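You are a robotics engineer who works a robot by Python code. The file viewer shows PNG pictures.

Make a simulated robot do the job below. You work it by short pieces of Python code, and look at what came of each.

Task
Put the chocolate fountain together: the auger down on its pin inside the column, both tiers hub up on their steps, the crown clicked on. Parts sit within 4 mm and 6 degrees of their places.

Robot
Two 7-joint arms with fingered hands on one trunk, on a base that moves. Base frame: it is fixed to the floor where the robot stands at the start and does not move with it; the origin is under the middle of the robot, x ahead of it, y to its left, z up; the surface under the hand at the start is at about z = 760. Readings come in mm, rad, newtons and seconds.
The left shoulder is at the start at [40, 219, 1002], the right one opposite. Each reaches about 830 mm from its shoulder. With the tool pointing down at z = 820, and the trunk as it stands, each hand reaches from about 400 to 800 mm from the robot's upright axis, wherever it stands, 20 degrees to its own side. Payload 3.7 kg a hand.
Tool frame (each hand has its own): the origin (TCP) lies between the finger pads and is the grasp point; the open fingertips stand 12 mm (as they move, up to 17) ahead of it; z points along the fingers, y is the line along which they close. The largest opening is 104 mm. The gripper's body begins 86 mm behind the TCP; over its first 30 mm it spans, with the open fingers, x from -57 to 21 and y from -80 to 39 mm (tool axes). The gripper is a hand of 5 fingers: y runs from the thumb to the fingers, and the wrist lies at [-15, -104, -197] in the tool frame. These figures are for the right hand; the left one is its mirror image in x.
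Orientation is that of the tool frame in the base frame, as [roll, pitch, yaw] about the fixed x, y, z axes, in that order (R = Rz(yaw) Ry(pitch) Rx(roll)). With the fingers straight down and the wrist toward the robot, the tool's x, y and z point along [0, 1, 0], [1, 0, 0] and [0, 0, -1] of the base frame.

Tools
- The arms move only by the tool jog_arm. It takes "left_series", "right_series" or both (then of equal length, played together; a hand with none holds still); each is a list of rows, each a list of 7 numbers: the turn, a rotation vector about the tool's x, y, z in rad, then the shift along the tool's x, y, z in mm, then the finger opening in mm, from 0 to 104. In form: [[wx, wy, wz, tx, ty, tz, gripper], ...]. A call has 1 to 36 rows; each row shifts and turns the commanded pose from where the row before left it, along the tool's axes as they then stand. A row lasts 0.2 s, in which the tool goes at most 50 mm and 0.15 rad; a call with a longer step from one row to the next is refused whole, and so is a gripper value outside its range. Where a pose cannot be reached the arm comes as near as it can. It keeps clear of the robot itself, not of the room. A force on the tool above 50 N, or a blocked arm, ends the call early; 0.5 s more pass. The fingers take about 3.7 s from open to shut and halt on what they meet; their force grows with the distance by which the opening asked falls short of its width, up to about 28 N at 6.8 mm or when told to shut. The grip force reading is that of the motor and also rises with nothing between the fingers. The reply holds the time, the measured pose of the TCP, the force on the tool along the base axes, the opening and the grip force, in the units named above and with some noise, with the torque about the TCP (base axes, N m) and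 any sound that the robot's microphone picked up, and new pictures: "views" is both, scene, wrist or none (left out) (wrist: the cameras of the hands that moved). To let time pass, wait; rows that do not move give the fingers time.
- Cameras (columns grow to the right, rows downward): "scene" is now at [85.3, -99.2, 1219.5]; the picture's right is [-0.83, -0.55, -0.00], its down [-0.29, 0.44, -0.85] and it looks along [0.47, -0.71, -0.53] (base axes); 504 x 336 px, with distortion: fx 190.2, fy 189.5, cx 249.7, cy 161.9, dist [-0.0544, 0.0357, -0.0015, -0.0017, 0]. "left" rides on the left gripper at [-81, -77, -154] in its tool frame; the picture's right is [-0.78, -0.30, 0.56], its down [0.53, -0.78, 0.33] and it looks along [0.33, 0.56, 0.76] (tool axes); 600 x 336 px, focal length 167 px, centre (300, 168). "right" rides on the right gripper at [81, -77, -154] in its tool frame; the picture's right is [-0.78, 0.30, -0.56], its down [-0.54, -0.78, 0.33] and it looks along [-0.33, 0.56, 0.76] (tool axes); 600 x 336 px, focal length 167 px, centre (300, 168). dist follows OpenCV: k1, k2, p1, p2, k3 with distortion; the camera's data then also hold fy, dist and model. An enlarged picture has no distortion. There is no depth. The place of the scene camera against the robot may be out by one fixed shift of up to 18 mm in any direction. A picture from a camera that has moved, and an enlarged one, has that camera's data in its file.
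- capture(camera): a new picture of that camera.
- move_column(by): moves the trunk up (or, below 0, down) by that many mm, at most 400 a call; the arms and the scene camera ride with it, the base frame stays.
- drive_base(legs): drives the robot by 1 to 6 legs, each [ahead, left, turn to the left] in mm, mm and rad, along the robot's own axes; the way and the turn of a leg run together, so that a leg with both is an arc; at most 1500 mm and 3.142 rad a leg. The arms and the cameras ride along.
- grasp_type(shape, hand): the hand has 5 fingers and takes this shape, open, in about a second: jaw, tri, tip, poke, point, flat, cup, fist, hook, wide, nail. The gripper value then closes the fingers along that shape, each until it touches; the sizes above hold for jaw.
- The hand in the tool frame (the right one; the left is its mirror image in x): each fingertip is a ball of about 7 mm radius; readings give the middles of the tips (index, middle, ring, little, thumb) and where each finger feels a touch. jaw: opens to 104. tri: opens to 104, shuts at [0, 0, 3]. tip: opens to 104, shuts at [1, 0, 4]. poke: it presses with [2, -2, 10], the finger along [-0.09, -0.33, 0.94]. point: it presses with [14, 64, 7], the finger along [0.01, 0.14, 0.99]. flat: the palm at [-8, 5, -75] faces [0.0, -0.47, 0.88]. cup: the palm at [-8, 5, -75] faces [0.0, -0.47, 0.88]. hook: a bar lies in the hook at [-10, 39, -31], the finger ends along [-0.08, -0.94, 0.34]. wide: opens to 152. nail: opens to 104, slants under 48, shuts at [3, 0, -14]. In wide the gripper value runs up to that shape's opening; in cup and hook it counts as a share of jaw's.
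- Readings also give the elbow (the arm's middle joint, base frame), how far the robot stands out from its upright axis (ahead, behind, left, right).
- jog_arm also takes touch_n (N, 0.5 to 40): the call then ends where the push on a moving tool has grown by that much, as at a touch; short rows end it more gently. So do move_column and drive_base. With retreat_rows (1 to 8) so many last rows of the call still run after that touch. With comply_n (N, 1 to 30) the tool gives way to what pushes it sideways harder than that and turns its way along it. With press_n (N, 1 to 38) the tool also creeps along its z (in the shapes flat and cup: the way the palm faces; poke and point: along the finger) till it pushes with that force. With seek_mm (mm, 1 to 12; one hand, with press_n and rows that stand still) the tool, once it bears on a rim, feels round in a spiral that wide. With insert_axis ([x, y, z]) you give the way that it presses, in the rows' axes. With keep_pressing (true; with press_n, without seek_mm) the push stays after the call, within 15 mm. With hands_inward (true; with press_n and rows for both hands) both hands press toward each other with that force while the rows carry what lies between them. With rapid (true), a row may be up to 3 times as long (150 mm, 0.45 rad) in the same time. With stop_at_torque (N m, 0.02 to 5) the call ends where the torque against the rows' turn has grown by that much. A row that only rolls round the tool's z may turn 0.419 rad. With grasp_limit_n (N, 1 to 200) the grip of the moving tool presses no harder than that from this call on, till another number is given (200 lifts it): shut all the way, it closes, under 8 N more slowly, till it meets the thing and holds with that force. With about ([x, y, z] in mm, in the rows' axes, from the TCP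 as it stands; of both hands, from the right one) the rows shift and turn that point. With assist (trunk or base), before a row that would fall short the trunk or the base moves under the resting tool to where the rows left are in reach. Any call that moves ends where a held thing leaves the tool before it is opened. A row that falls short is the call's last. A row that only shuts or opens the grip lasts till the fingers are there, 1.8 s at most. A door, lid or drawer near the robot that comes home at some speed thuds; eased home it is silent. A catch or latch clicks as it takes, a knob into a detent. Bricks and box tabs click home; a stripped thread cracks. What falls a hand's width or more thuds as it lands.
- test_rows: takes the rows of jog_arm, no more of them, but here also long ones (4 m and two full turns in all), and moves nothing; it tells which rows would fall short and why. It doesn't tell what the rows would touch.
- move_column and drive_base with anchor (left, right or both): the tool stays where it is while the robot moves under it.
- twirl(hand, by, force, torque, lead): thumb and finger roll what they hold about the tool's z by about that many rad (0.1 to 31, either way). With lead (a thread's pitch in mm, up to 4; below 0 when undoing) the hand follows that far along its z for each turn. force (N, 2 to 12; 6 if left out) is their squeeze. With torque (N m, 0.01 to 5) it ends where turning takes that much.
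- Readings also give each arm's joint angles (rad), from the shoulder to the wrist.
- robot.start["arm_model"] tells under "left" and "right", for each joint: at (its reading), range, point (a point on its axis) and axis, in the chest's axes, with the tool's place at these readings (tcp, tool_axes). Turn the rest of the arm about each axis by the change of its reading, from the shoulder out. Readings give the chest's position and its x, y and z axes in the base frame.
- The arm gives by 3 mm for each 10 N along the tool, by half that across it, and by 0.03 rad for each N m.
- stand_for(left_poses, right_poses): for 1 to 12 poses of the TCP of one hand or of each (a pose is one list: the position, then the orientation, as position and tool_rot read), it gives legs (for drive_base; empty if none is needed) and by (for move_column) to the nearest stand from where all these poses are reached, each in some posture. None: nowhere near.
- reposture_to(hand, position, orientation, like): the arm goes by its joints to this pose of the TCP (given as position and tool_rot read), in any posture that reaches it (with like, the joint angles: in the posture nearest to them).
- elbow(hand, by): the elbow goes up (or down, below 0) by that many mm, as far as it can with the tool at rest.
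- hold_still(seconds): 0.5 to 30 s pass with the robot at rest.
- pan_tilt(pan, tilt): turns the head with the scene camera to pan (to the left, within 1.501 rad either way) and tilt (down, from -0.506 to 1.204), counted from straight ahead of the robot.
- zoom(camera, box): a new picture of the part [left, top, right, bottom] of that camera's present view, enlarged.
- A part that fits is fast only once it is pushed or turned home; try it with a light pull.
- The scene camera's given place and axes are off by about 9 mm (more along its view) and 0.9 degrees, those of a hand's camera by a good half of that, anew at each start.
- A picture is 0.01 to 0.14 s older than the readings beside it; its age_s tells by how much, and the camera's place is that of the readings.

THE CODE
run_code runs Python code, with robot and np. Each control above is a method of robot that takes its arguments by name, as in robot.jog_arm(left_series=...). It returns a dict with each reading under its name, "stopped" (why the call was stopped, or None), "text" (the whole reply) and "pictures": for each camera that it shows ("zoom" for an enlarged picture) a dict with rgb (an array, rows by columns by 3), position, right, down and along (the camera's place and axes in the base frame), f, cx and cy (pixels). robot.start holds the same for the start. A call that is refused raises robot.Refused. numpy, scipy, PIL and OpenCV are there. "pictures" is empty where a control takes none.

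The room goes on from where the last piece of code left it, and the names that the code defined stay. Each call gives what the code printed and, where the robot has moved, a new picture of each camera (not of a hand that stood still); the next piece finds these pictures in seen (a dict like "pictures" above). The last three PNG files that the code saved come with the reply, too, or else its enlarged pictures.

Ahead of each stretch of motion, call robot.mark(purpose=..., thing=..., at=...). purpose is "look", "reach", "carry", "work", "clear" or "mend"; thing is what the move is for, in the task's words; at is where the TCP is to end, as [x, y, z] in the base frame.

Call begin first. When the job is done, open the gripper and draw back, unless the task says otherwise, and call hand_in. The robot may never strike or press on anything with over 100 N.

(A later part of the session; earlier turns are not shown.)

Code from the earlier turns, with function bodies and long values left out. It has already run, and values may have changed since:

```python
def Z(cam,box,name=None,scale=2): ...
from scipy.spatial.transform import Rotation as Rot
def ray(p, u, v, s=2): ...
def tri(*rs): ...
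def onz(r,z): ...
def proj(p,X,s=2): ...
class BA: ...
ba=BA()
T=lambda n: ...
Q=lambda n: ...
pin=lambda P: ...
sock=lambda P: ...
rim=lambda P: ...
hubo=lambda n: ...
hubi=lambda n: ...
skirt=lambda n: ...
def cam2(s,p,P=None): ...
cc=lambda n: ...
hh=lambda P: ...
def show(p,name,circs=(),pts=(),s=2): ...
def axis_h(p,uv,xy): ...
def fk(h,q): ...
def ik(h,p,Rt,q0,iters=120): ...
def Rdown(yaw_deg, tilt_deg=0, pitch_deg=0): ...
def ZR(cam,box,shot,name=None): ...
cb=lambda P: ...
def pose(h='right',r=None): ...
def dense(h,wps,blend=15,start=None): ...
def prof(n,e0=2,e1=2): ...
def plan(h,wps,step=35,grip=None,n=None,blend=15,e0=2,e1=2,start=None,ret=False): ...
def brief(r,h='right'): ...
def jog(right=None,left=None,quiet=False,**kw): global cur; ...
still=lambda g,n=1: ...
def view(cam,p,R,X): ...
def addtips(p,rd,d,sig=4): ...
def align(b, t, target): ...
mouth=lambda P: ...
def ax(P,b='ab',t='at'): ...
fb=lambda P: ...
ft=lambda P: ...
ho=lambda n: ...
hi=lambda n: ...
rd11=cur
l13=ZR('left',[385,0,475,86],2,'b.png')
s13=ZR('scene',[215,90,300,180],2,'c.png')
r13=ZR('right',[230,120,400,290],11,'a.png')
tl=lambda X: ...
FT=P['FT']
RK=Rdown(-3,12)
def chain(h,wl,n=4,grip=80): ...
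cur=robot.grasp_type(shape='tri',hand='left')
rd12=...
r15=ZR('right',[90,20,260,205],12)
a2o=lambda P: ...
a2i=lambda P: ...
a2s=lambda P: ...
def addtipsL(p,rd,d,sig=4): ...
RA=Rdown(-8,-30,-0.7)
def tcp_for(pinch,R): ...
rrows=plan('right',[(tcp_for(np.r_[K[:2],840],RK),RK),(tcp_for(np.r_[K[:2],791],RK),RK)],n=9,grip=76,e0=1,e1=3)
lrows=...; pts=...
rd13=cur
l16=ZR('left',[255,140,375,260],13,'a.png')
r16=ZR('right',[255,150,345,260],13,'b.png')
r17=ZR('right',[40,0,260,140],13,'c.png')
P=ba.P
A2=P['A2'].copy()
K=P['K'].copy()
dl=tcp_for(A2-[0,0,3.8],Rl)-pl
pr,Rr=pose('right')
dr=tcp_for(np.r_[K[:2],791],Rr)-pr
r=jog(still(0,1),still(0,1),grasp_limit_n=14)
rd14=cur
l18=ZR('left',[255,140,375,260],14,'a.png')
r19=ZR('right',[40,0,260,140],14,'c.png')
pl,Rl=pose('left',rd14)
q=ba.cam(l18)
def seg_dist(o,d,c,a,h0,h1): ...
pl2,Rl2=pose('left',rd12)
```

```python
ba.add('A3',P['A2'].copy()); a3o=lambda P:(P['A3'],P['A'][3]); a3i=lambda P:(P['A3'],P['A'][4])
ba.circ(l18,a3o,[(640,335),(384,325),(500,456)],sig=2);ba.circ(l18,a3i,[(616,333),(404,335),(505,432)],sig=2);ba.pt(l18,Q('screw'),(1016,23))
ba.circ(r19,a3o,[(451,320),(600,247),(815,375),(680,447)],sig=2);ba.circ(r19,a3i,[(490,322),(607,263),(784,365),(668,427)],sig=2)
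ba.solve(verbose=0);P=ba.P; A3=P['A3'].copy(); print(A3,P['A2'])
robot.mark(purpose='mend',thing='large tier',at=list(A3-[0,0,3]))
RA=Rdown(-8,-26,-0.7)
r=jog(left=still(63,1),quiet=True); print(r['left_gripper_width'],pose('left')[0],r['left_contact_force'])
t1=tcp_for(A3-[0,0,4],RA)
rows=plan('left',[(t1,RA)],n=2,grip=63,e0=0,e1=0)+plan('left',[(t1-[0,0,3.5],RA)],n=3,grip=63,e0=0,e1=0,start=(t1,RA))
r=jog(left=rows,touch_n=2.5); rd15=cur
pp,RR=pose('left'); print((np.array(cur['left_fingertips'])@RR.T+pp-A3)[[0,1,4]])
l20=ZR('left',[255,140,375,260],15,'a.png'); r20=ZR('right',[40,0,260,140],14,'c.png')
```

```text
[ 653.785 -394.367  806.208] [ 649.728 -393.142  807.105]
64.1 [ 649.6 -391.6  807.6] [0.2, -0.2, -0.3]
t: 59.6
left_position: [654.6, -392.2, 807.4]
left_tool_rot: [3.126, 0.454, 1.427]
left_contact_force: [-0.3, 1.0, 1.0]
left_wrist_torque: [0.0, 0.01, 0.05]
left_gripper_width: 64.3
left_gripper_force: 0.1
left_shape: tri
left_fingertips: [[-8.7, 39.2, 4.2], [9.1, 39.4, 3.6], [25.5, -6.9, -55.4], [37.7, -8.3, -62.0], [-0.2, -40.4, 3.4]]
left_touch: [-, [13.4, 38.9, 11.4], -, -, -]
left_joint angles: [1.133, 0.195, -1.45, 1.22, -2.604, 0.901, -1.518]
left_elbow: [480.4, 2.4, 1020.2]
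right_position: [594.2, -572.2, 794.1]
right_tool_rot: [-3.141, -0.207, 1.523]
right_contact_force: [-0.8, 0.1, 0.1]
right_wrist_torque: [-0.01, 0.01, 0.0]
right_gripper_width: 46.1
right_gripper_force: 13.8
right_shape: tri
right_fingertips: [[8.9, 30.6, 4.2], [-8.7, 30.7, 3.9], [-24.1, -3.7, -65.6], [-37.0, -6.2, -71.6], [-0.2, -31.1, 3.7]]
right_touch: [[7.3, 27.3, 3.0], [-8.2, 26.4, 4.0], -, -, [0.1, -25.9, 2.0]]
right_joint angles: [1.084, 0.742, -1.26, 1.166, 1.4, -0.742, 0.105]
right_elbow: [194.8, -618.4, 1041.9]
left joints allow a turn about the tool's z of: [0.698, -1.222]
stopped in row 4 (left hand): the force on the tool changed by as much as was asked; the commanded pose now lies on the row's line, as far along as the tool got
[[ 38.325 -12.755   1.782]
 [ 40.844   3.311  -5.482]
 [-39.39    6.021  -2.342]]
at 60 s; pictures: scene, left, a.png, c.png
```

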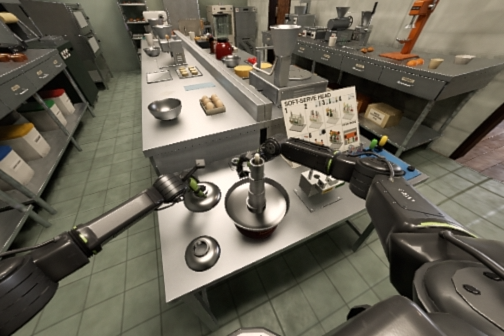

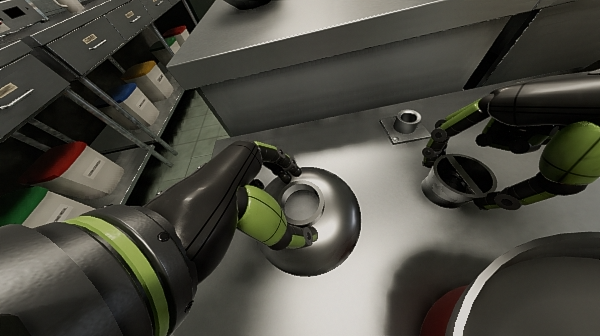

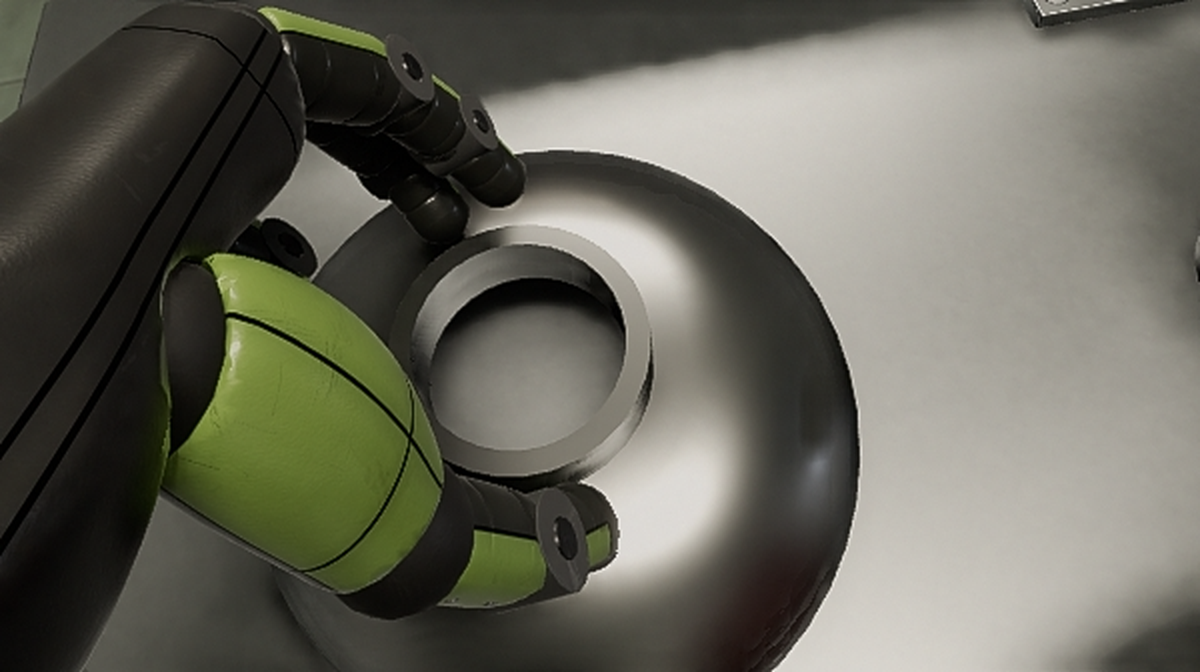

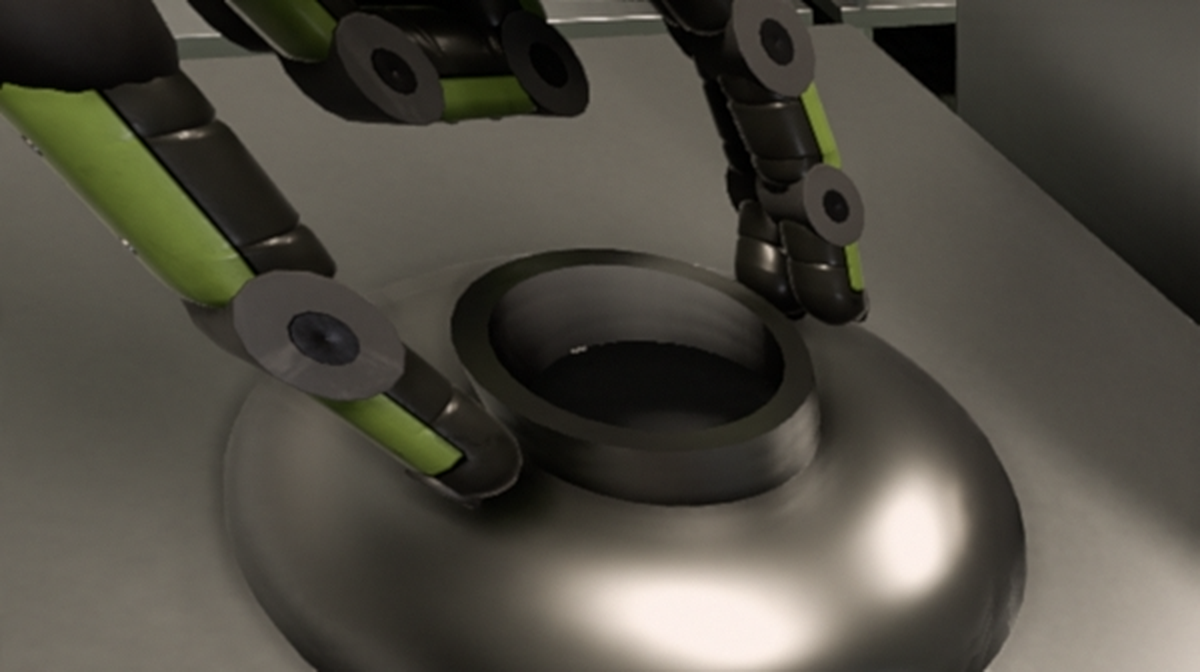

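```python
th_t=np.array([0.3,-33.5,3.1]); mi_t=np.array([9.0,34.5,3.7])
def Rpinch(yaw,tilt,th_t=th_t,mi_t=mi_t):
    u=(mi_t-th_t)/np.linalg.norm(mi_t-th_t); w=np.array([-np.sin(np.radians(tilt)),0,-np.cos(np.radians(tilt))]); w-=u*(w@u); w/=np.linalg.norm(w)
    U=np.array([np.cos(np.radians(yaw)),np.sin(np.radians(yaw)),0]); W=np.array([0,0,1.])
    return np.c_[U,np.cross(W,U),W]@np.c_[u,np.cross(w,u),w].T
cp=(th_t+mi_t)/2
RA=Rpinch(-6,42); tA=A3-[0,0,4.3]-RA@cp
print(tA,Rot.from_matrix(RA).as_euler('xyz'),'index',RA@(np.array([-8.7,30,4])-cp))
for yf in (-15,-25,-35):
    RF=Rpinch(yf,42)
    rows=chain('left',[(tA,RA),(tA+[0,0,100],RA),(np.r_[FT[:2],1120],RF),(np.r_[FT[:2],935],RF),(np.r_[FT[:2],1090],RF)])
    print(yf,robot.test_rows(left_series=rows)['text'][:300].split('\n')[0])
pl,Rl=pose('left')
rows=plan('left',[((pl+tA)/2+[0,0,2],Rot.from_rotvec(Rot.from_matrix(RA@Rl.T).as_rotvec()*0.4).as_matrix()@Rl),(tA,RA)],n=4,grip=63,blend=0,e0=1,e1=1)
t=robot.test_rows(left_series=rows)['text']; print(t[:80])
if t.startswith('every'):
    r=jog(left=rows); rd16=cur
    pp,RR=pose('left'); print((np.array(cur['left_fingertips'])@RR.T+pp-A3))
    l21=ZR('left',[255,140,375,260],16); show(l21,'a.png',[a3o(P)]); r21=ZR('right',[40,0,260,140],14); show(r21,'c.png',[a3o(P)])
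```

```text
[ 652.557 -395.375  807.468] [3.02  0.721 1.296] index [ 26.072 -15.713  11.054]
-15 every row is in reach
-25 every row is in reach
-35 every row is in reach
every row is in reach
left fingertips at the last pose, as now bent (base frame)
t: 60.9
left_position: [651.9, -396.5, 806.5]
left_tool_rot: [3.025, 0.722, 1.292]
left_contact_force: [0.1, 0.6, -0.3]
left_wrist_torque: [0.0, 0.03, 0.01]
left_gripper_width: 64.2
left_gripper_force: 0.0
left_shape: tri
left_fingertips: [[-8.7, 39.2, 4.2], [9.1, 39.4, 3.6], [25.5, -6.9, -55.4], [37.7, -8.3, -62.0], [-0.2, -40.4, 3.4]]
left_joint angles: [1.004, 0.297, -1.375, 1.272, -2.759, 0.572, -1.422]
left_elbow: [468.5, 39.1, 987.2]
right_position: [594.1, -572.6, 794.0]
right_tool_rot: [-3.141, -0.207, 1.523]
right_contact_force: [0.6, 0.2, 0.5]
right_wrist_torque: [-0.01, -0.04, -0.01]
right_gripper_width: 46.1
right_gripper_force: 13.4
right_shape: tri
right_fingertips: [[8.9, 30.6, 4.2], [-8.7, 30.7, 3.9], [-24.1, -3.7, -65.6], [-37.0, -6.2, -71.6], [-0.2, -31.1, 3.7]]
right_touch: [[6.7, 27.3, 3.6], [-8.0, 25.5, 3.9], -, -, [-0.5, -26.3, 1.1]]
right_joint angles: [1.084, 0.742, -1.26, 1.166, 1.4, -0.74, 0.105]
right_elbow: [194.8, -618.4, 1041.9]
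left joints allow a turn about the tool's z of: [1.396, -1.571]
[[ 34.289 -19.012   6.333]
 [ 38.202  -5.812  -4.966]
 [  0.459  54.375  24.131]
 [  2.066  67.833  20.866]
 [-41.591   3.525  -5.637]]
at 61 s; pictures: scene, left, a.png, c.png
```

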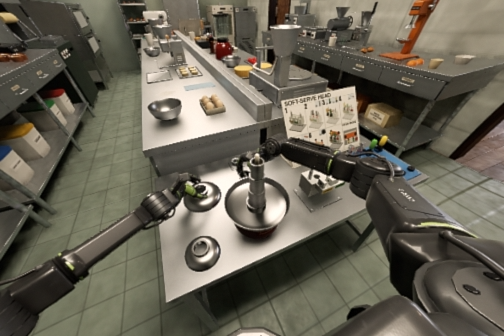

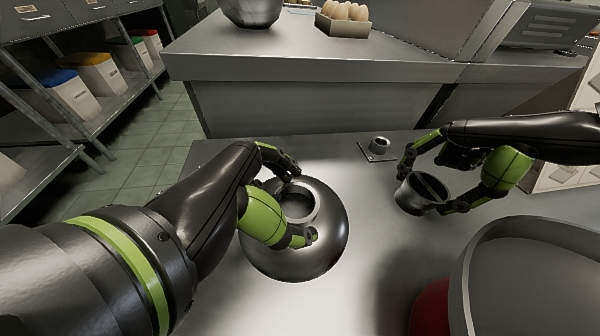

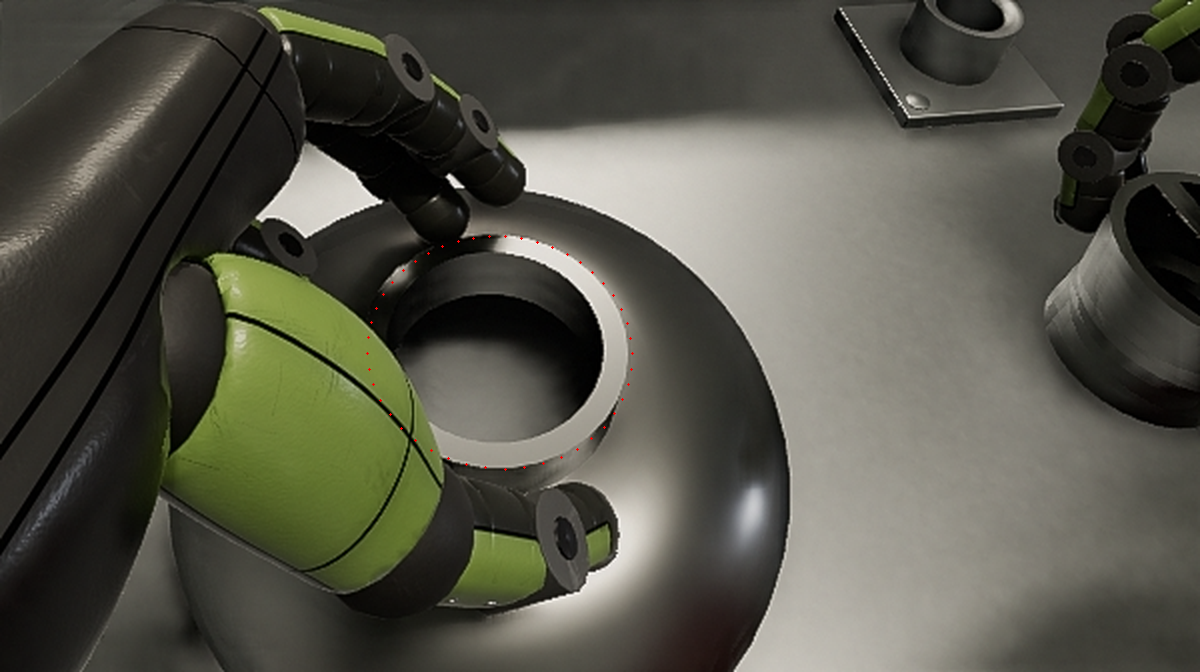

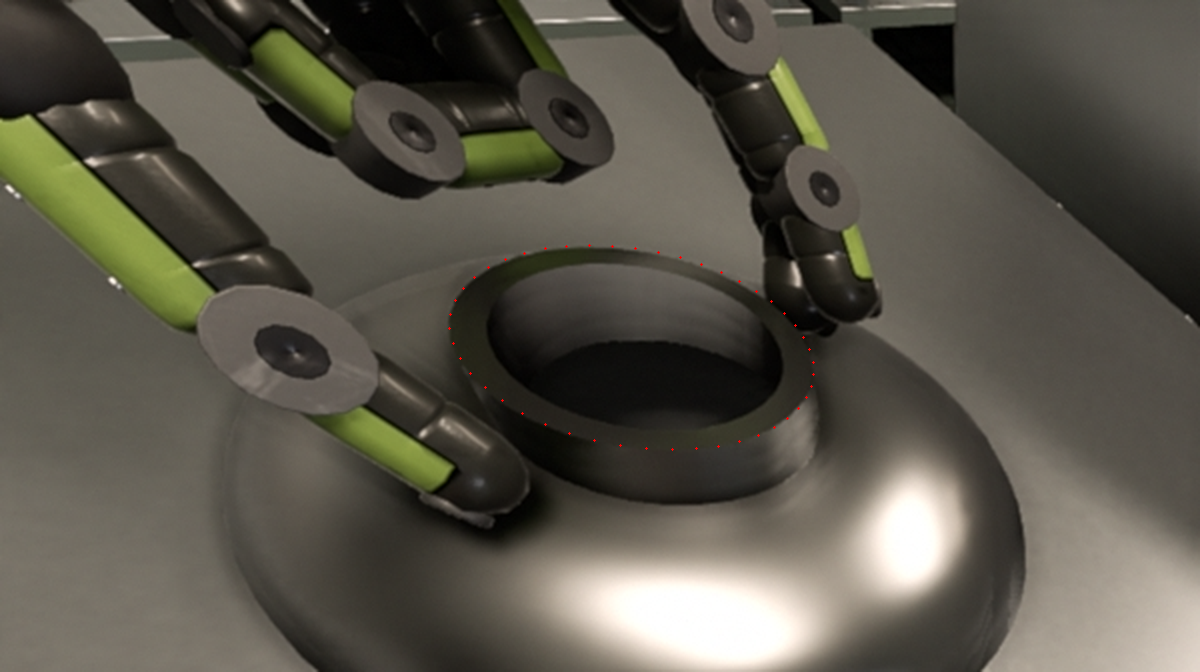

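```python
pl,Rl=pose('left')
r=jog(left=[[0,0,0,*(Rl.T@np.array([0.9,1.3,0.4])),63.]]+still(47,3),grasp_limit_n=14); rd17=cur
pp,RR=pose('left'); print((np.array(cur['left_fingertips'])@RR.T+pp-A3))
l22=ZR('left',[255,140,375,260],17); show(l22,'a.png',[a3o(P)]); r22=ZR('right',[40,0,260,140],14); show(r22,'c.png',[a3o(P)])
```

```text
t: 62.8
left_position: [652.4, -394.8, 807.2]
left_tool_rot: [3.023, 0.721, 1.292]
left_contact_force: [-0.3, 0.0, 0.5]
left_mean force: [-0.09, 0.08, -0.09]
left_wrist_torque: [0.0, -0.03, 0.01]
left_gripper_width: 47.6
left_gripper_force: 2.7
left_shape: tri
left_fingertips: [[-9.1, 28.8, 4.5], [9.5, 33.8, 3.8], [24.8, -6.3, -62.8], [35.7, -6.8, -68.9], [-0.2, -32.8, 2.5]]
left_touch: [-, [9.0, 29.4, 4.2], -, -, [0.0, -26.3, 2.9]]
left_joint angles: [1.004, 0.298, -1.374, 1.269, -2.761, 0.569, -1.422]
left_elbow: [467.7, 41.9, 989.2]
right_position: [594.2, -572.4, 794.0]
right_tool_rot: [-3.141, -0.207, 1.523]
right_contact_force: [0.1, 0.0, -0.1]
right_mean force: [0.14, -0.09, -0.15]
right_wrist_torque: [0.08, 0.02, 0.01]
right_gripper_width: 46.1
right_gripper_force: 13.9
right_shape: tri
right_fingertips: [[8.9, 30.6, 4.2], [-8.7, 30.7, 3.9], [-24.1, -3.7, -65.6], [-37.0, -6.2, -71.6], [-0.2, -31.1, 3.7]]
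right_touch: [[7.2, 26.3, 3.2], [-7.5, 25.6, 4.0], -, -, [-0.6, -26.4, 2.3]]
right_joint angles: [1.084, 0.742, -1.26, 1.166, 1.4, -0.74, 0.105]
right_elbow: [194.8, -618.4, 1041.9]
left joints allow a turn about the tool's z of: [1.396, -1.571]
[[ 24.547 -15.695   6.202]
 [ 33.319  -2.79   -5.11 ]
 [  1.777  60.345  30.901]
 [  3.949  72.358  28.211]
 [-33.61    4.266  -3.656]]
at 63 s; pictures: scene, left, a.png, c.png
```

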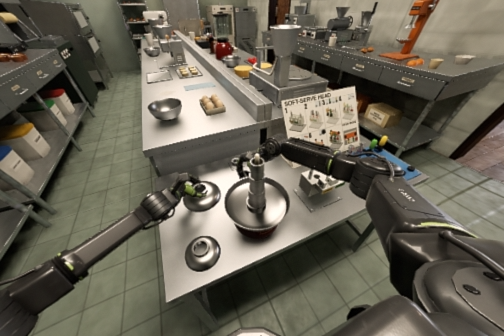

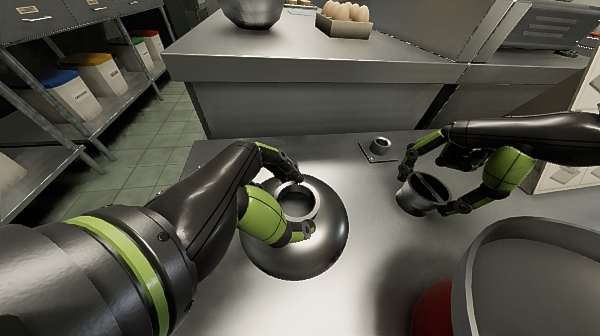

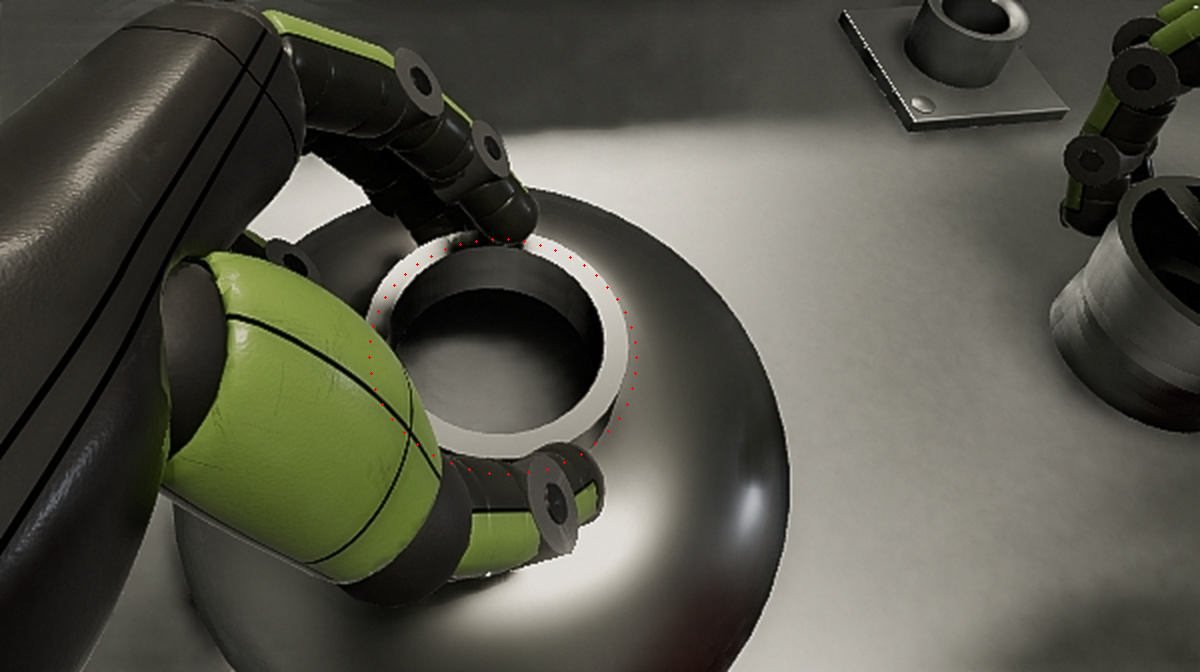

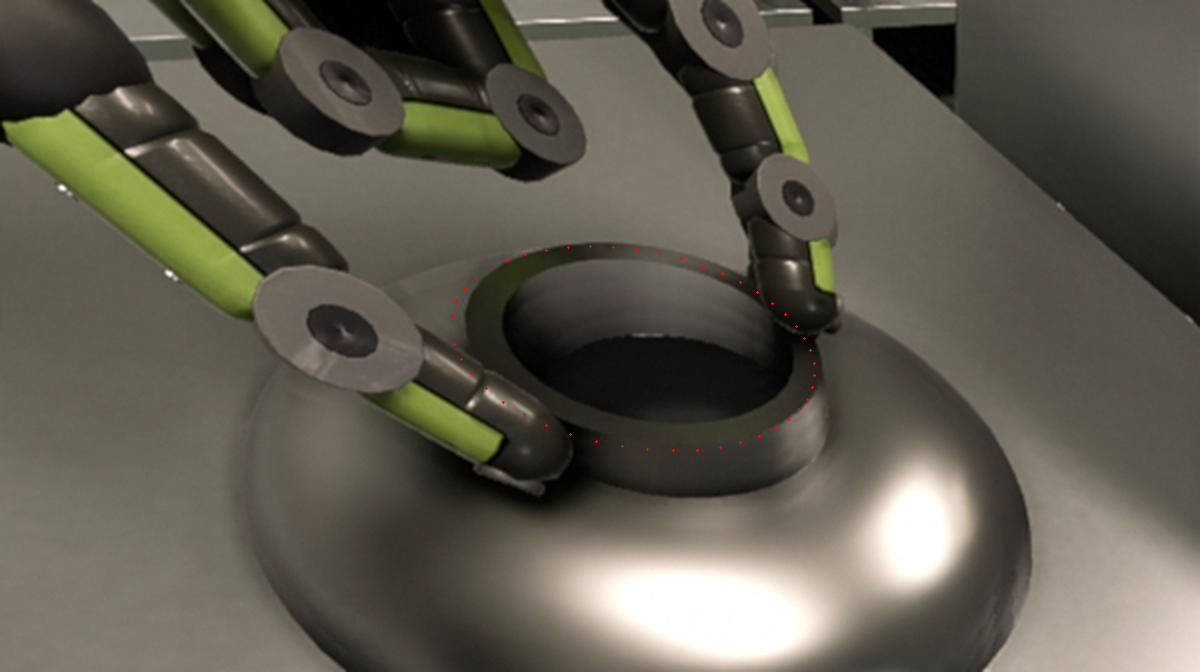

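```python
r=jog(left=still(42,2)); rd17=cur
pp,RR=pose('left'); print((np.array(cur['left_fingertips'])@RR.T+pp-A3))
l22=ZR('left',[255,140,375,260],17); show(l22,'a.png',[]); r22=ZR('right',[40,0,260,140],14); show(r22,'c.png',[])
```

```text
t: 63.9
left_position: [651.9, -394.9, 807.1]
left_tool_rot: [3.023, 0.721, 1.29]
left_contact_force: [-0.2, 0.8, 0.2]
left_mean force: [0.07, -0.14, 0.27]
left_wrist_torque: [0.01, -0.05, -0.01]
left_gripper_width: 44.8
left_gripper_force: 12.6
left_shape: tri
left_fingertips: [[-8.5, 24.4, 3.0], [8.8, 32.8, 4.3], [24.9, -4.5, -64.9], [37.3, -5.2, -70.0], [-1.5, -32.2, 3.1]]
left_touch: [[-5.1, 25.1, 9.8], [8.3, 27.3, 3.9], -, -, [0.4, -26.1, 3.0]]
left_joint angles: [1.004, 0.298, -1.375, 1.269, -2.759, 0.569, -1.424]
left_elbow: [467.7, 41.9, 989.2]
right_position: [594.1, -572.5, 794.0]
right_tool_rot: [-3.141, -0.207, 1.523]
right_contact_force: [-0.4, -0.4, -0.4]
right_mean force: [-0.1, -0.18, 0.06]
right_wrist_torque: [0.0, 0.02, -0.01]
right_gripper_width: 46.1
right_gripper_force: 14.1
right_shape: tri
right_fingertips: [[8.9, 30.6, 4.2], [-8.7, 30.7, 3.9], [-24.1, -3.7, -65.6], [-37.0, -6.2, -71.6], [-0.2, -31.1, 3.7]]
right_touch: [[6.2, 27.4, 3.5], [-8.7, 25.6, 4.0], -, -, [0.3, -26.8, 1.4]]
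right_joint angles: [1.084, 0.742, -1.26, 1.166, 1.4, -0.74, 0.105]
right_elbow: [194.8, -618.4, 1041.9]
left joints allow a turn about the tool's z of: [1.396, -1.571]
[[ 19.95  -13.539   6.434]
 [ 31.659  -3.596  -5.21 ]
 [  3.319  61.342  32.461]
 [  5.564  73.811  28.017]
 [-33.826   2.774  -3.292]]
at 64 s; pictures: scene, a.png, c.png
```

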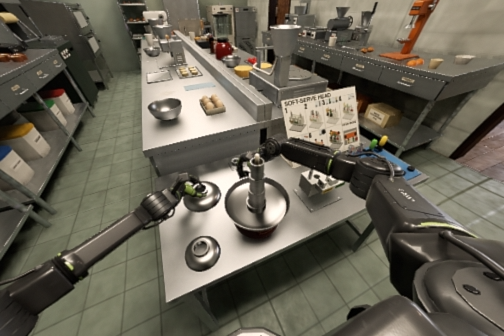

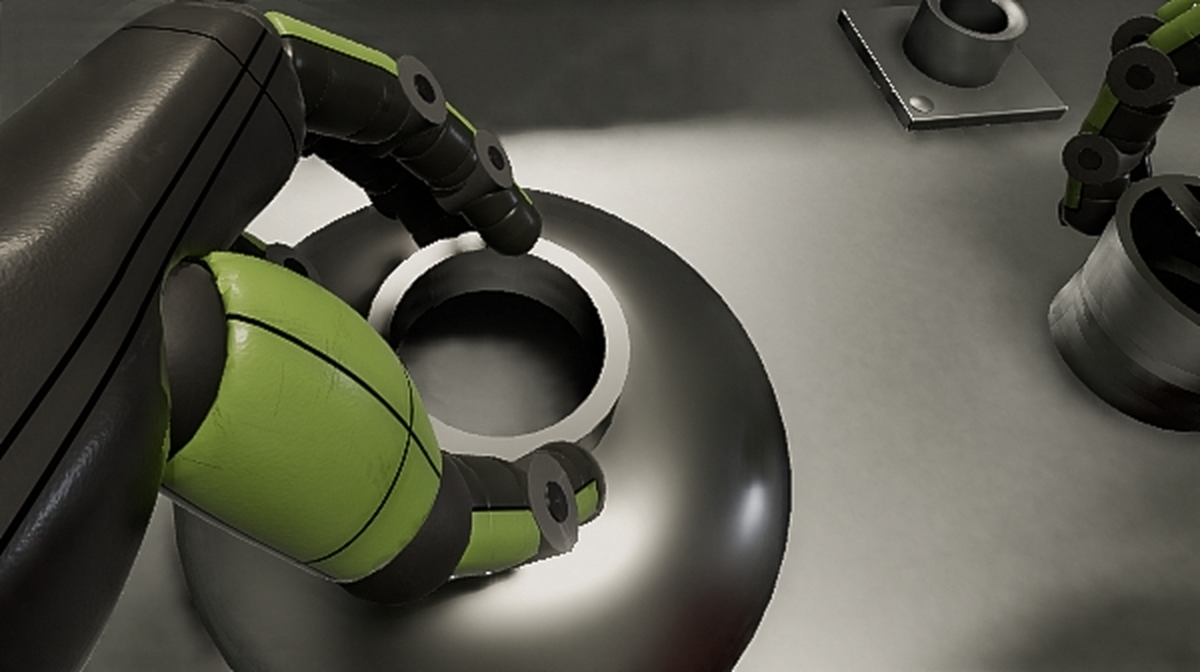

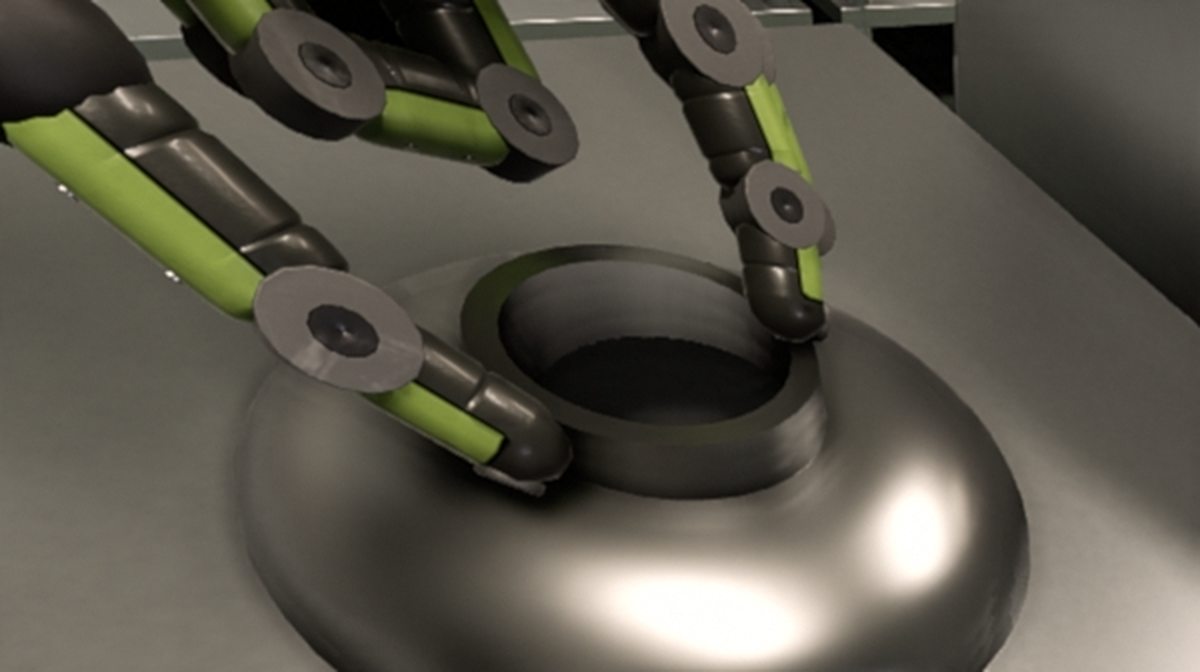

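```python
pp,RR=pose('left',rd16)
X,e=tri(ray(ba.cam(r21),569,117),ray(ba.cam(l21),291,245)); print('ring PIP',RR.T@(X-pp),e)
X,e=tri(ray(ba.cam(r21),411,131),ray(ba.cam(l21),291,245)); print('ring DIP?',RR.T@(X-pp),e)
def onx(p,uv,rd,x,h='left'):
    pp,RR=pose(h,rd); o,d=ray(ba.cam(p),*uv); o=RR.T@(o-pp); d=RR.T@d; return (o+d*(x-o[0])/d[0]).round(1)
for x in (18,20):
    print('open',[onx(r21,uv,rd16,x) for uv in ((411,131),(569,117),(440,181))],'squeezed',[onx(r22,uv,rd17,x) for uv in ((325,65),(530,114),(360,120))])
for x in (-2,-4):
    print('middle in tip, 1 s after the change',[onx(l13,uv,rd11,x,'right') for uv in ((588,168),(575,204))],onx(r13,(645,297),rd11,x,'right'),onx(s13,(497,298),rd11,x,'right'))
```

```text
ring PIP [ 24.055  28.145 -35.717] [0.5, 0.5]
ring DIP? [ 16.92    9.121 -43.789] [10.7, 10.7]
open [array([ 18. ,  -0.9, -39.1]), array([ 18. ,  24.7, -35. ]), array([ 18. ,  -2.8, -32.4])] squeezed [array([ 18. ,  -4. , -47.5]), array([ 18. ,  19.2, -35.5]), array([ 18. ,  -5.8, -40.6])]
open [array([ 20. ,  -0.1, -39.3]), array([ 20. ,  25.7, -35.1]), array([ 20. ,  -2.1, -32.5])] squeezed [array([ 20. ,  -3.4, -47.8]), array([ 20. ,  20.1, -35.7]), array([ 20. ,  -5.1, -40.9])]
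middle in tip, 1 s after the change [array([ -2. ,   9. , -26.2]), array([ -2. ,   8.6, -19.1])] [ -2.    2.6 -32.2] [ -2.    5.3 -30.6]
middle in tip, 1 s after the change [array([ -4. ,   9. , -25.5]), array([ -4. ,   8.5, -18.5])] [ -4.    4.4 -29.5] [ -4.    7.5 -28.6]
at 64 s; pictures: none, as the robot has not moved
```

```python
ba.add('A4',P['A3'].copy()); a4o=lambda P:(P['A4'],P['A'][3]); a4i=lambda P:(P['A4'],P['A'][4])
ba.circ(l22,a4o,[(631,348),(490,459),(400,263)],sig=2);ba.circ(l22,a4i,[(606,346),(497,437),(420,271)],sig=2);ba.pt(l22,Q('screw'),(920,104))
ba.circ(r22,a4o,[(461,318),(610,244),(820,370),(685,442)],sig=2);ba.circ(r22,a4i,[(499,320),(612,260),(790,360),(675,424)],sig=2)
ba.solve(verbose=0);P=ba.P; A4=P['A4'].copy(); print(A4,P['A3'])
RA=Rdown(-14,-47,-0.7); tA=tcp_for(A4-[0,0,4.6],RA)
RF=Rdown(-25,-47,-0.7)
print(robot.test_rows(left_series=chain('left',[(tA+[0,0,32],RA),(tA,RA),(tA+[0,0,100],RA),(np.r_[FT[:2],1120],RF),(np.r_[FT[:2],935],RF)]))['text'][:200].split('\n')[0])
robot.mark(purpose='mend',thing='large tier',at=list(tA))
r=jog(left=still(66,1),quiet=True); print(r['left_gripper_width'],r['stopped'])
r=jog(left=plan('left',[(tA+[0,0,32],RA)],n=3,grip=80,e0=1,e1=1),quiet=True); print(r['stopped'])
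cur=robot.grasp_type(shape='tip',hand='left')
r=jog(left=plan('left',[(tA,RA)],n=7,grip=66,e0=3,e1=2),touch_n=3); rd18=cur
pp,RR=pose('left'); print((np.array(cur['left_fingertips'])@RR.T+pp-A4))
l23=ZR('left',[255,140,375,260],18); show(l23,'a.png',[a4o(P)]); r23=ZR('right',[40,0,260,140],14); show(r23,'c.png',[a4o(P)])
```

```text
[ 655.55  -394.852  807.076] [ 653.77  -394.417  806.76 ]
every row is in reach
65.6 None
None
t: 69.5
left_position: [655.7, -393.8, 802.3]
left_tool_rot: [3.125, 0.825, 1.31]
left_contact_force: [1.2, 0.5, -0.3]
left_wrist_torque: [0.04, -0.01, -0.02]
left_gripper_width: 66.4
left_gripper_force: 0.0
left_shape: tip
left_fingertips: [[0.4, 40.0, 4.4], [9.4, -4.1, -46.9], [25.4, -6.7, -55.2], [35.7, -8.3, -62.5], [0.0, -41.2, 3.4]]
left_joint angles: [1.044, 0.318, -1.44, 1.185, -2.494, 0.387, -1.539]
left_elbow: [472.6, 42.8, 1000.2]
right_position: [594.2, -572.5, 794.0]
right_tool_rot: [-3.141, -0.207, 1.523]
right_contact_force: [-0.1, 0.3, 0.3]
right_wrist_torque: [0.02, -0.02, -0.01]
right_gripper_width: 46.1
right_gripper_force: 14.2
right_shape: tri
right_fingertips: [[8.9, 30.6, 4.2], [-8.7, 30.7, 3.9], [-24.1, -3.7, -65.6], [-37.0, -6.2, -71.6], [-0.2, -31.1, 3.7]]
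right_touch: [[7.9, 26.5, 2.8], [-8.4, 25.9, 4.8], -, -, [-0.2, -25.6, 1.8]]
right_joint angles: [1.084, 0.742, -1.26, 1.166, 1.4, -0.74, 0.105]
right_elbow: [194.8, -618.4, 1041.9]
left joints allow a turn about the tool's z of: [1.047, -1.571]
[[ 38.225 -11.669  -7.605]
 [  5.951  41.705  20.093]
 [  7.669  58.76   13.942]
 [  9.186  71.117  11.311]
 [-40.37    8.761  -7.547]]
at 70 s; pictures: scene, left, a.png, c.png
```

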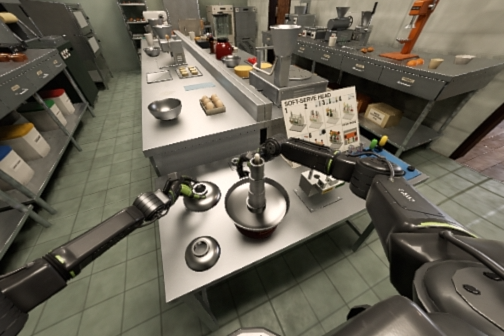

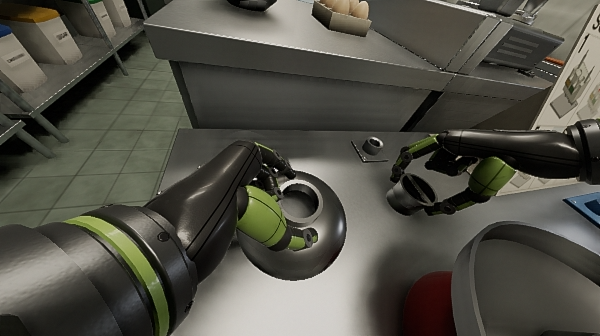

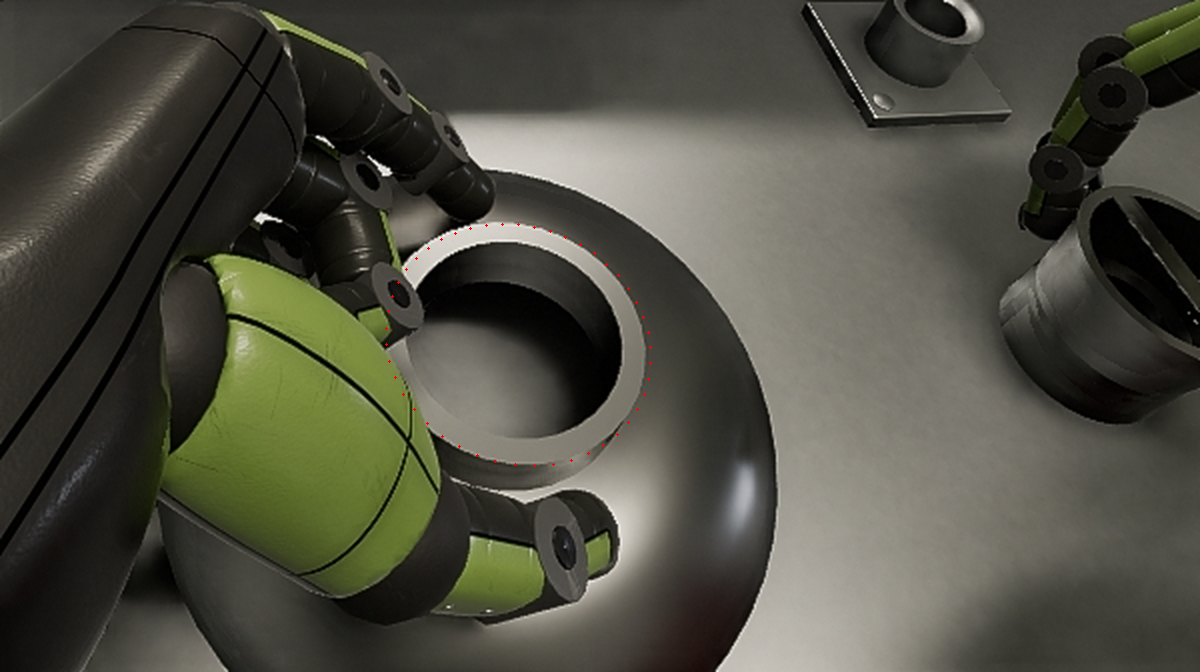

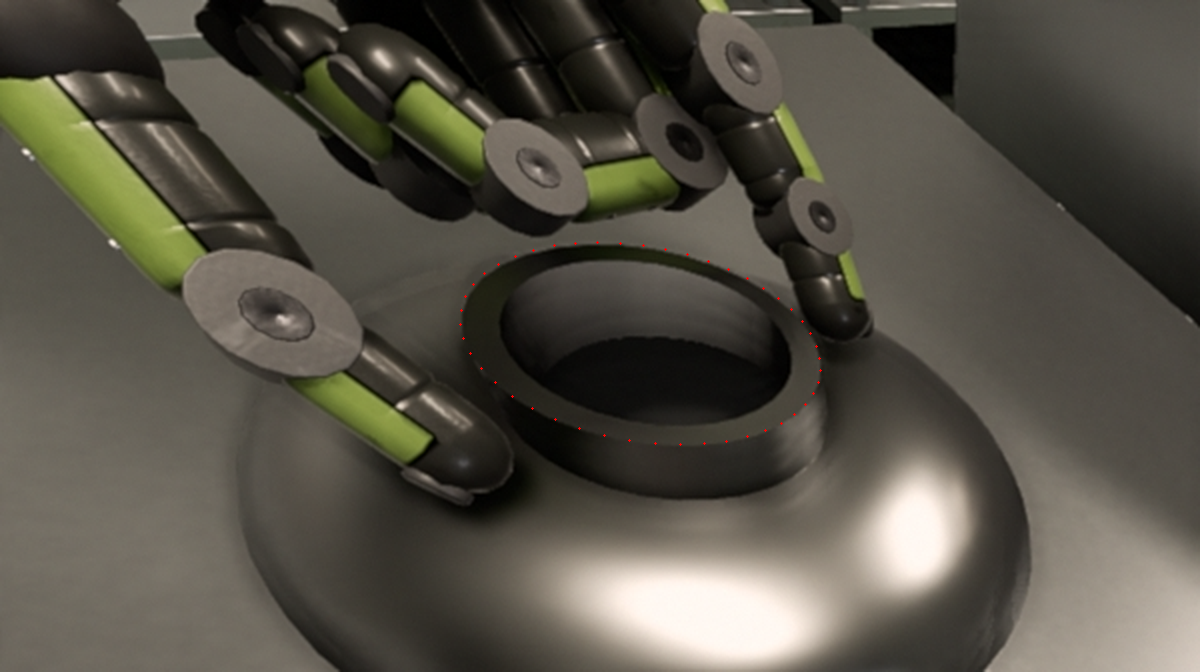

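```python
pp,RR=pose('left',rd18)
for n,a,b in (('DIP',(400,294),(538,166)),('PIP',(369,176),(684,140))):
    X,e=tri(ray(ba.cam(l23),*a),ray(ba.cam(r23),*b)); print(n,RR.T@(X-pp),X-A4,np.linalg.norm((X-A4)[:2]),e)
r=jog(left=[[0,0,0,*(RR.T@np.array([1.2,2.6,1.8])),62.]]+still(0,2),grasp_limit_n=16); rd19=cur
pp,RR=pose('left'); print((np.array(cur['left_fingertips'])@RR.T+pp-A4))
l24=ZR('left',[255,140,375,260],19); show(l24,'a.png',[a4o(P)]); r24=ZR('right',[40,0,260,140],14); show(r24,'c.png',[a4o(P)])
```

```text
DIP [  2.319   5.564 -32.307] [11.549 24.267 15.502] 26.874609248071813 [0.2, 0.2]
PIP [  2.731  34.826 -31.713] [39.878 16.914 15.126] 43.316665390571025 [0.3, 0.3]
t: 71.4
left_position: [657.0, -389.7, 803.6]
left_tool_rot: [3.123, 0.824, 1.308]
left_contact_force: [0.6, 0.2, -0.1]
left_mean force: [-0.02, -0.26, -0.11]
left_wrist_torque: [0.0, 0.01, 0.0]
left_gripper_width: 47.8
left_gripper_force: 15.7
left_shape: tip
left_fingertips: [[0.3, 31.0, 3.9], [7.7, -2.7, -55.7], [25.7, -8.8, -62.8], [35.4, -7.6, -68.7], [0.2, -32.4, 3.2]]
left_touch: [[0.9, 27.1, 4.2], -, -, -, [0.6, -27.8, 2.7]]
left_joint angles: [1.047, 0.328, -1.442, 1.197, -2.487, 0.389, -1.541]
left_elbow: [475.1, 47.8, 998.1]
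right_position: [594.1, -572.5, 794.1]
right_tool_rot: [-3.141, -0.207, 1.523]
right_contact_force: [-0.3, -0.5, 0.4]
right_mean force: [-0.18, 0.19, 0.21]
right_wrist_torque: [-0.01, 0.0, 0.0]
right_gripper_width: 46.1
right_gripper_force: 13.9
right_shape: tri
right_fingertips: [[8.9, 30.6, 4.2], [-8.7, 30.7, 3.9], [-24.1, -3.7, -65.6], [-37.0, -6.2, -71.6], [-0.2, -31.1, 3.7]]
right_touch: [[6.8, 26.4, 3.3], [-7.7, 25.5, 3.9], -, -, [-0.5, -26.3, 2.1]]
right_joint angles: [1.084, 0.742, -1.26, 1.166, 1.4, -0.74, 0.105]
right_elbow: [194.8, -618.4, 1041.9]
left joints allow a turn about the tool's z of: [1.047, -1.571]
[[ 30.87   -5.077  -5.953]
 [  9.809  50.604  28.669]
 [  8.3    68.98   20.205]
 [ 12.194  79.256  17.108]
 [-30.465  10.989  -6.205]]
at 71 s; pictures: scene, left, a.png, c.png
```

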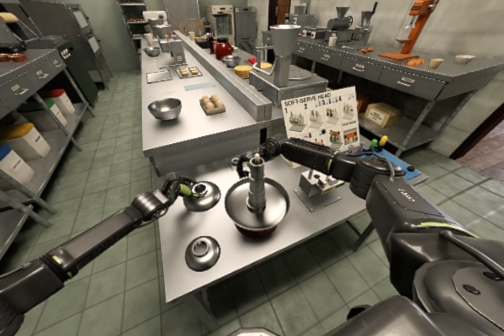

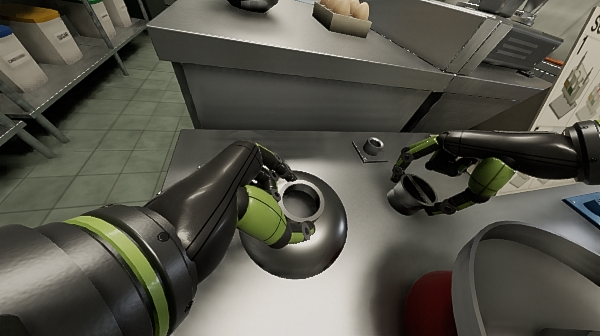

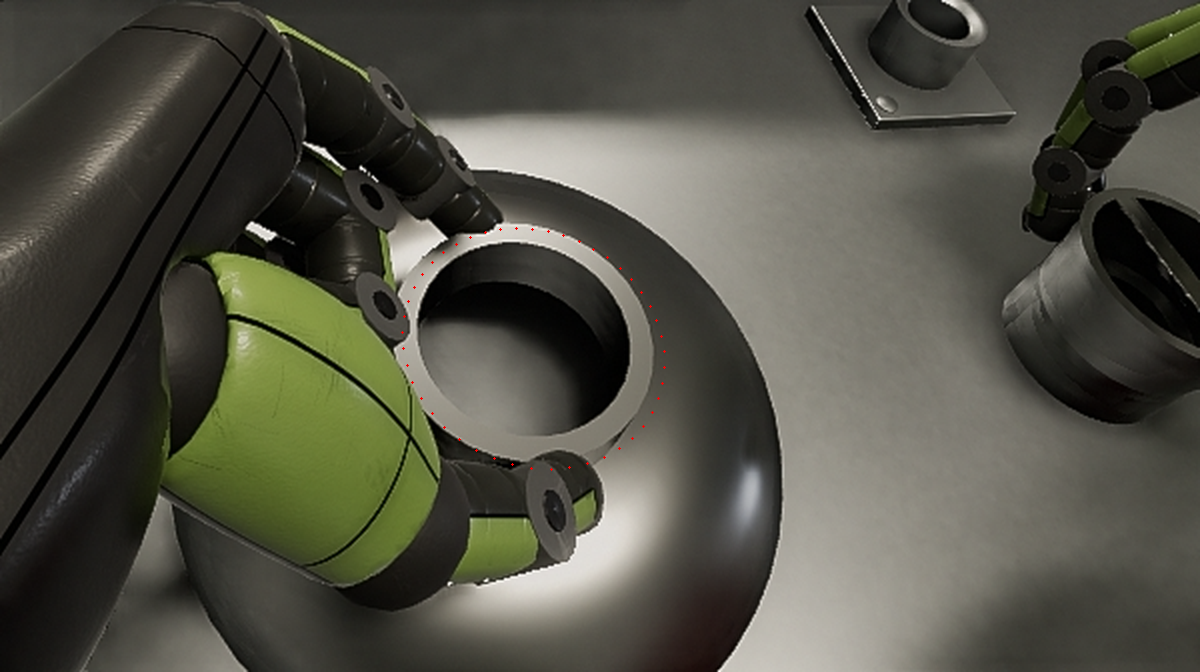

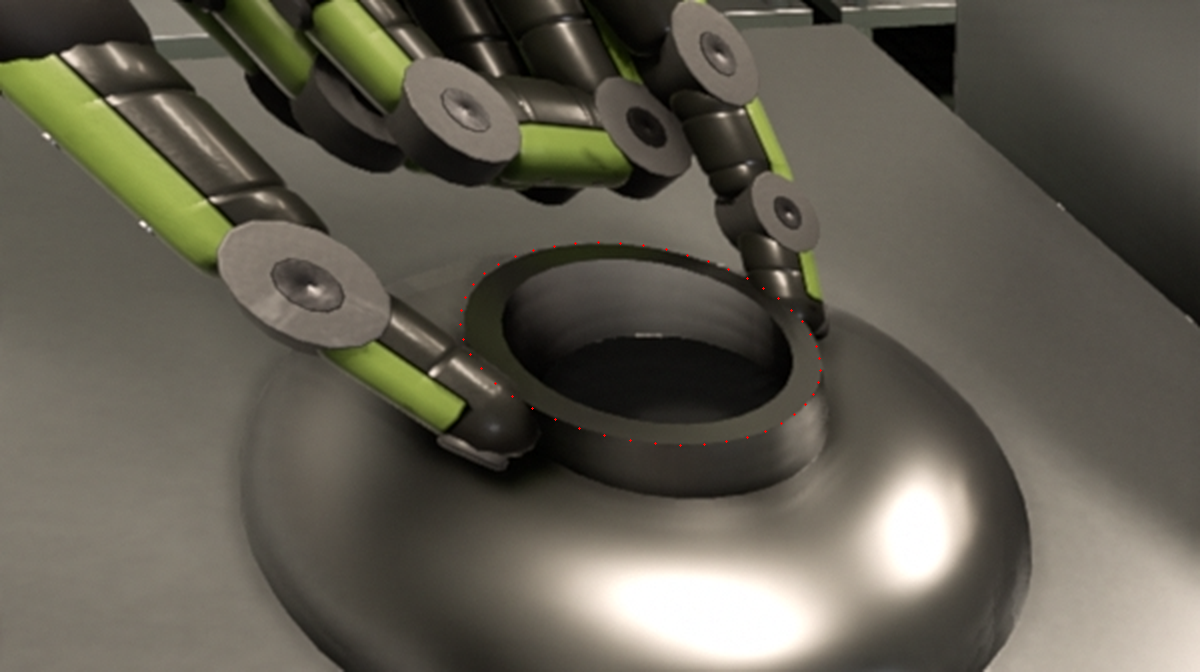

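```python
FT=P['FT'].copy()
pl,Rl=pose('left'); hubA_t=Rl.T@(A4+[0.5,1.5,0]-pl); print(hubA_t)
robot.mark(purpose='carry',thing='large tier',at=[FT[0],FT[1],938])
RF=Rot.from_euler('z',-11,degrees=True).as_matrix()@Rl
pr,Rr=pose('right'); PARK=np.array([455,-690,1090.]); RP=Rdown(5,18)
rrows=plan('right',[(pr+[0,0,165],Rr),(PARK,RP)],n=13,grip=0)
H=lambda X,R_:np.array(X)-R_@hubA_t
dv=(A4-FT)[:2]/np.linalg.norm((A4-FT)[:2])
lrows,pts=plan('left',[(pl+[0,0,110],Rl),(H(np.r_[FT[:2]+dv*135,1124],RF),RF),(H(np.r_[FT[:2],1118],RF),RF)],n=20,grip=0,ret=True,e0=3,e1=3)
print(np.c_[np.linalg.norm(pts[:,:2]-FT[:2],axis=1),pts[:,2]-42].T.round())
rrows+=still(0,len(lrows)-len(rrows))
t=robot.test_rows(right_series=rrows,left_series=lrows)['text']; print(t[:200])
if t.startswith('every'):
    r=jog(rrows,lrows); rd20=cur
    l25=ZR('left',[245,150,375,290],20,'a.png'); r25=ZR('right',[40,40,240,220],20,'b.png'); s25=ZR('scene',[205,95,310,185],2,'c.png')
```

```text
[-5.114  0.024  0.408]
[[ 238.  238.  238.  238.  238.  237.  231.  219.  207.  195.  183.  171.  159.  147.  127.   99.   72.   44.   24.   10.    4.]
 [ 762.  768.  782.  803.  831.  858.  885.  910.  935.  959.  984. 1009. 1034. 1059. 1076. 1077. 1076. 1074. 1073. 1073. 1073.]]
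every row is in reach
left fingertips at the last pose, as now bent (base frame): [[466.0, -492.0, 1113.0], [455.0, -434.0, 1147.0], [457.0, -417.0, 1139.0], [462.0, -406.0, 1135.0], [408.0, -465.0, 1
t: 75.9
left_position: [438.3, -477.2, 1114.7]
left_tool_rot: [3.125, 0.824, 1.125]
left_contact_force: [0.4, -1.0, -0.8]
left_wrist_torque: [0.0, 0.0, 0.04]
left_gripper_width: 47.3
left_gripper_force: 15.8
left_shape: tip
left_fingertips: [[0.3, 31.0, 3.9], [9.5, -2.5, -58.2], [24.6, -5.5, -65.6], [36.8, -6.5, -70.7], [1.7, -32.6, 3.8]]
left_touch: [[1.3, 27.4, 4.4], -, -, -, [1.0, -28.6, 2.9]]
left_joint angles: [1.616, 0.15, -1.332, 1.791, -2.213, 1.094, -1.197]
left_elbow: [503.0, -20.9, 1171.4]
right_position: [454.0, -689.7, 1089.9]
right_tool_rot: [-3.139, -0.318, 1.66]
right_contact_force: [1.0, 0.4, -1.1]
right_wrist_torque: [0.0, 0.0, 0.0]
right_gripper_width: 45.5
right_gripper_force: 14.2
right_shape: tri
right_fingertips: [[8.9, 30.6, 4.2], [-8.1, 31.4, 5.0], [-24.1, -3.7, -65.6], [-37.0, -6.2, -71.6], [-0.5, -30.1, 3.2]]
right_touch: [[7.1, 27.2, 3.1], [-7.6, 25.6, 3.9], -, -, [-0.6, -25.3, 2.6]]
right_joint angles: [1.511, 1.115, -1.019, 1.197, 1.829, -1.487, -0.201]
right_elbow: [110.1, -669.7, 1154.3]
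left joints allow a turn about the tool's z of: [2.967, -2.269]
right joints allow a turn about the tool's z of: [2.443, -0.873]
at 76 s; pictures: scene, right, left, a.png, b.png, c.png
```

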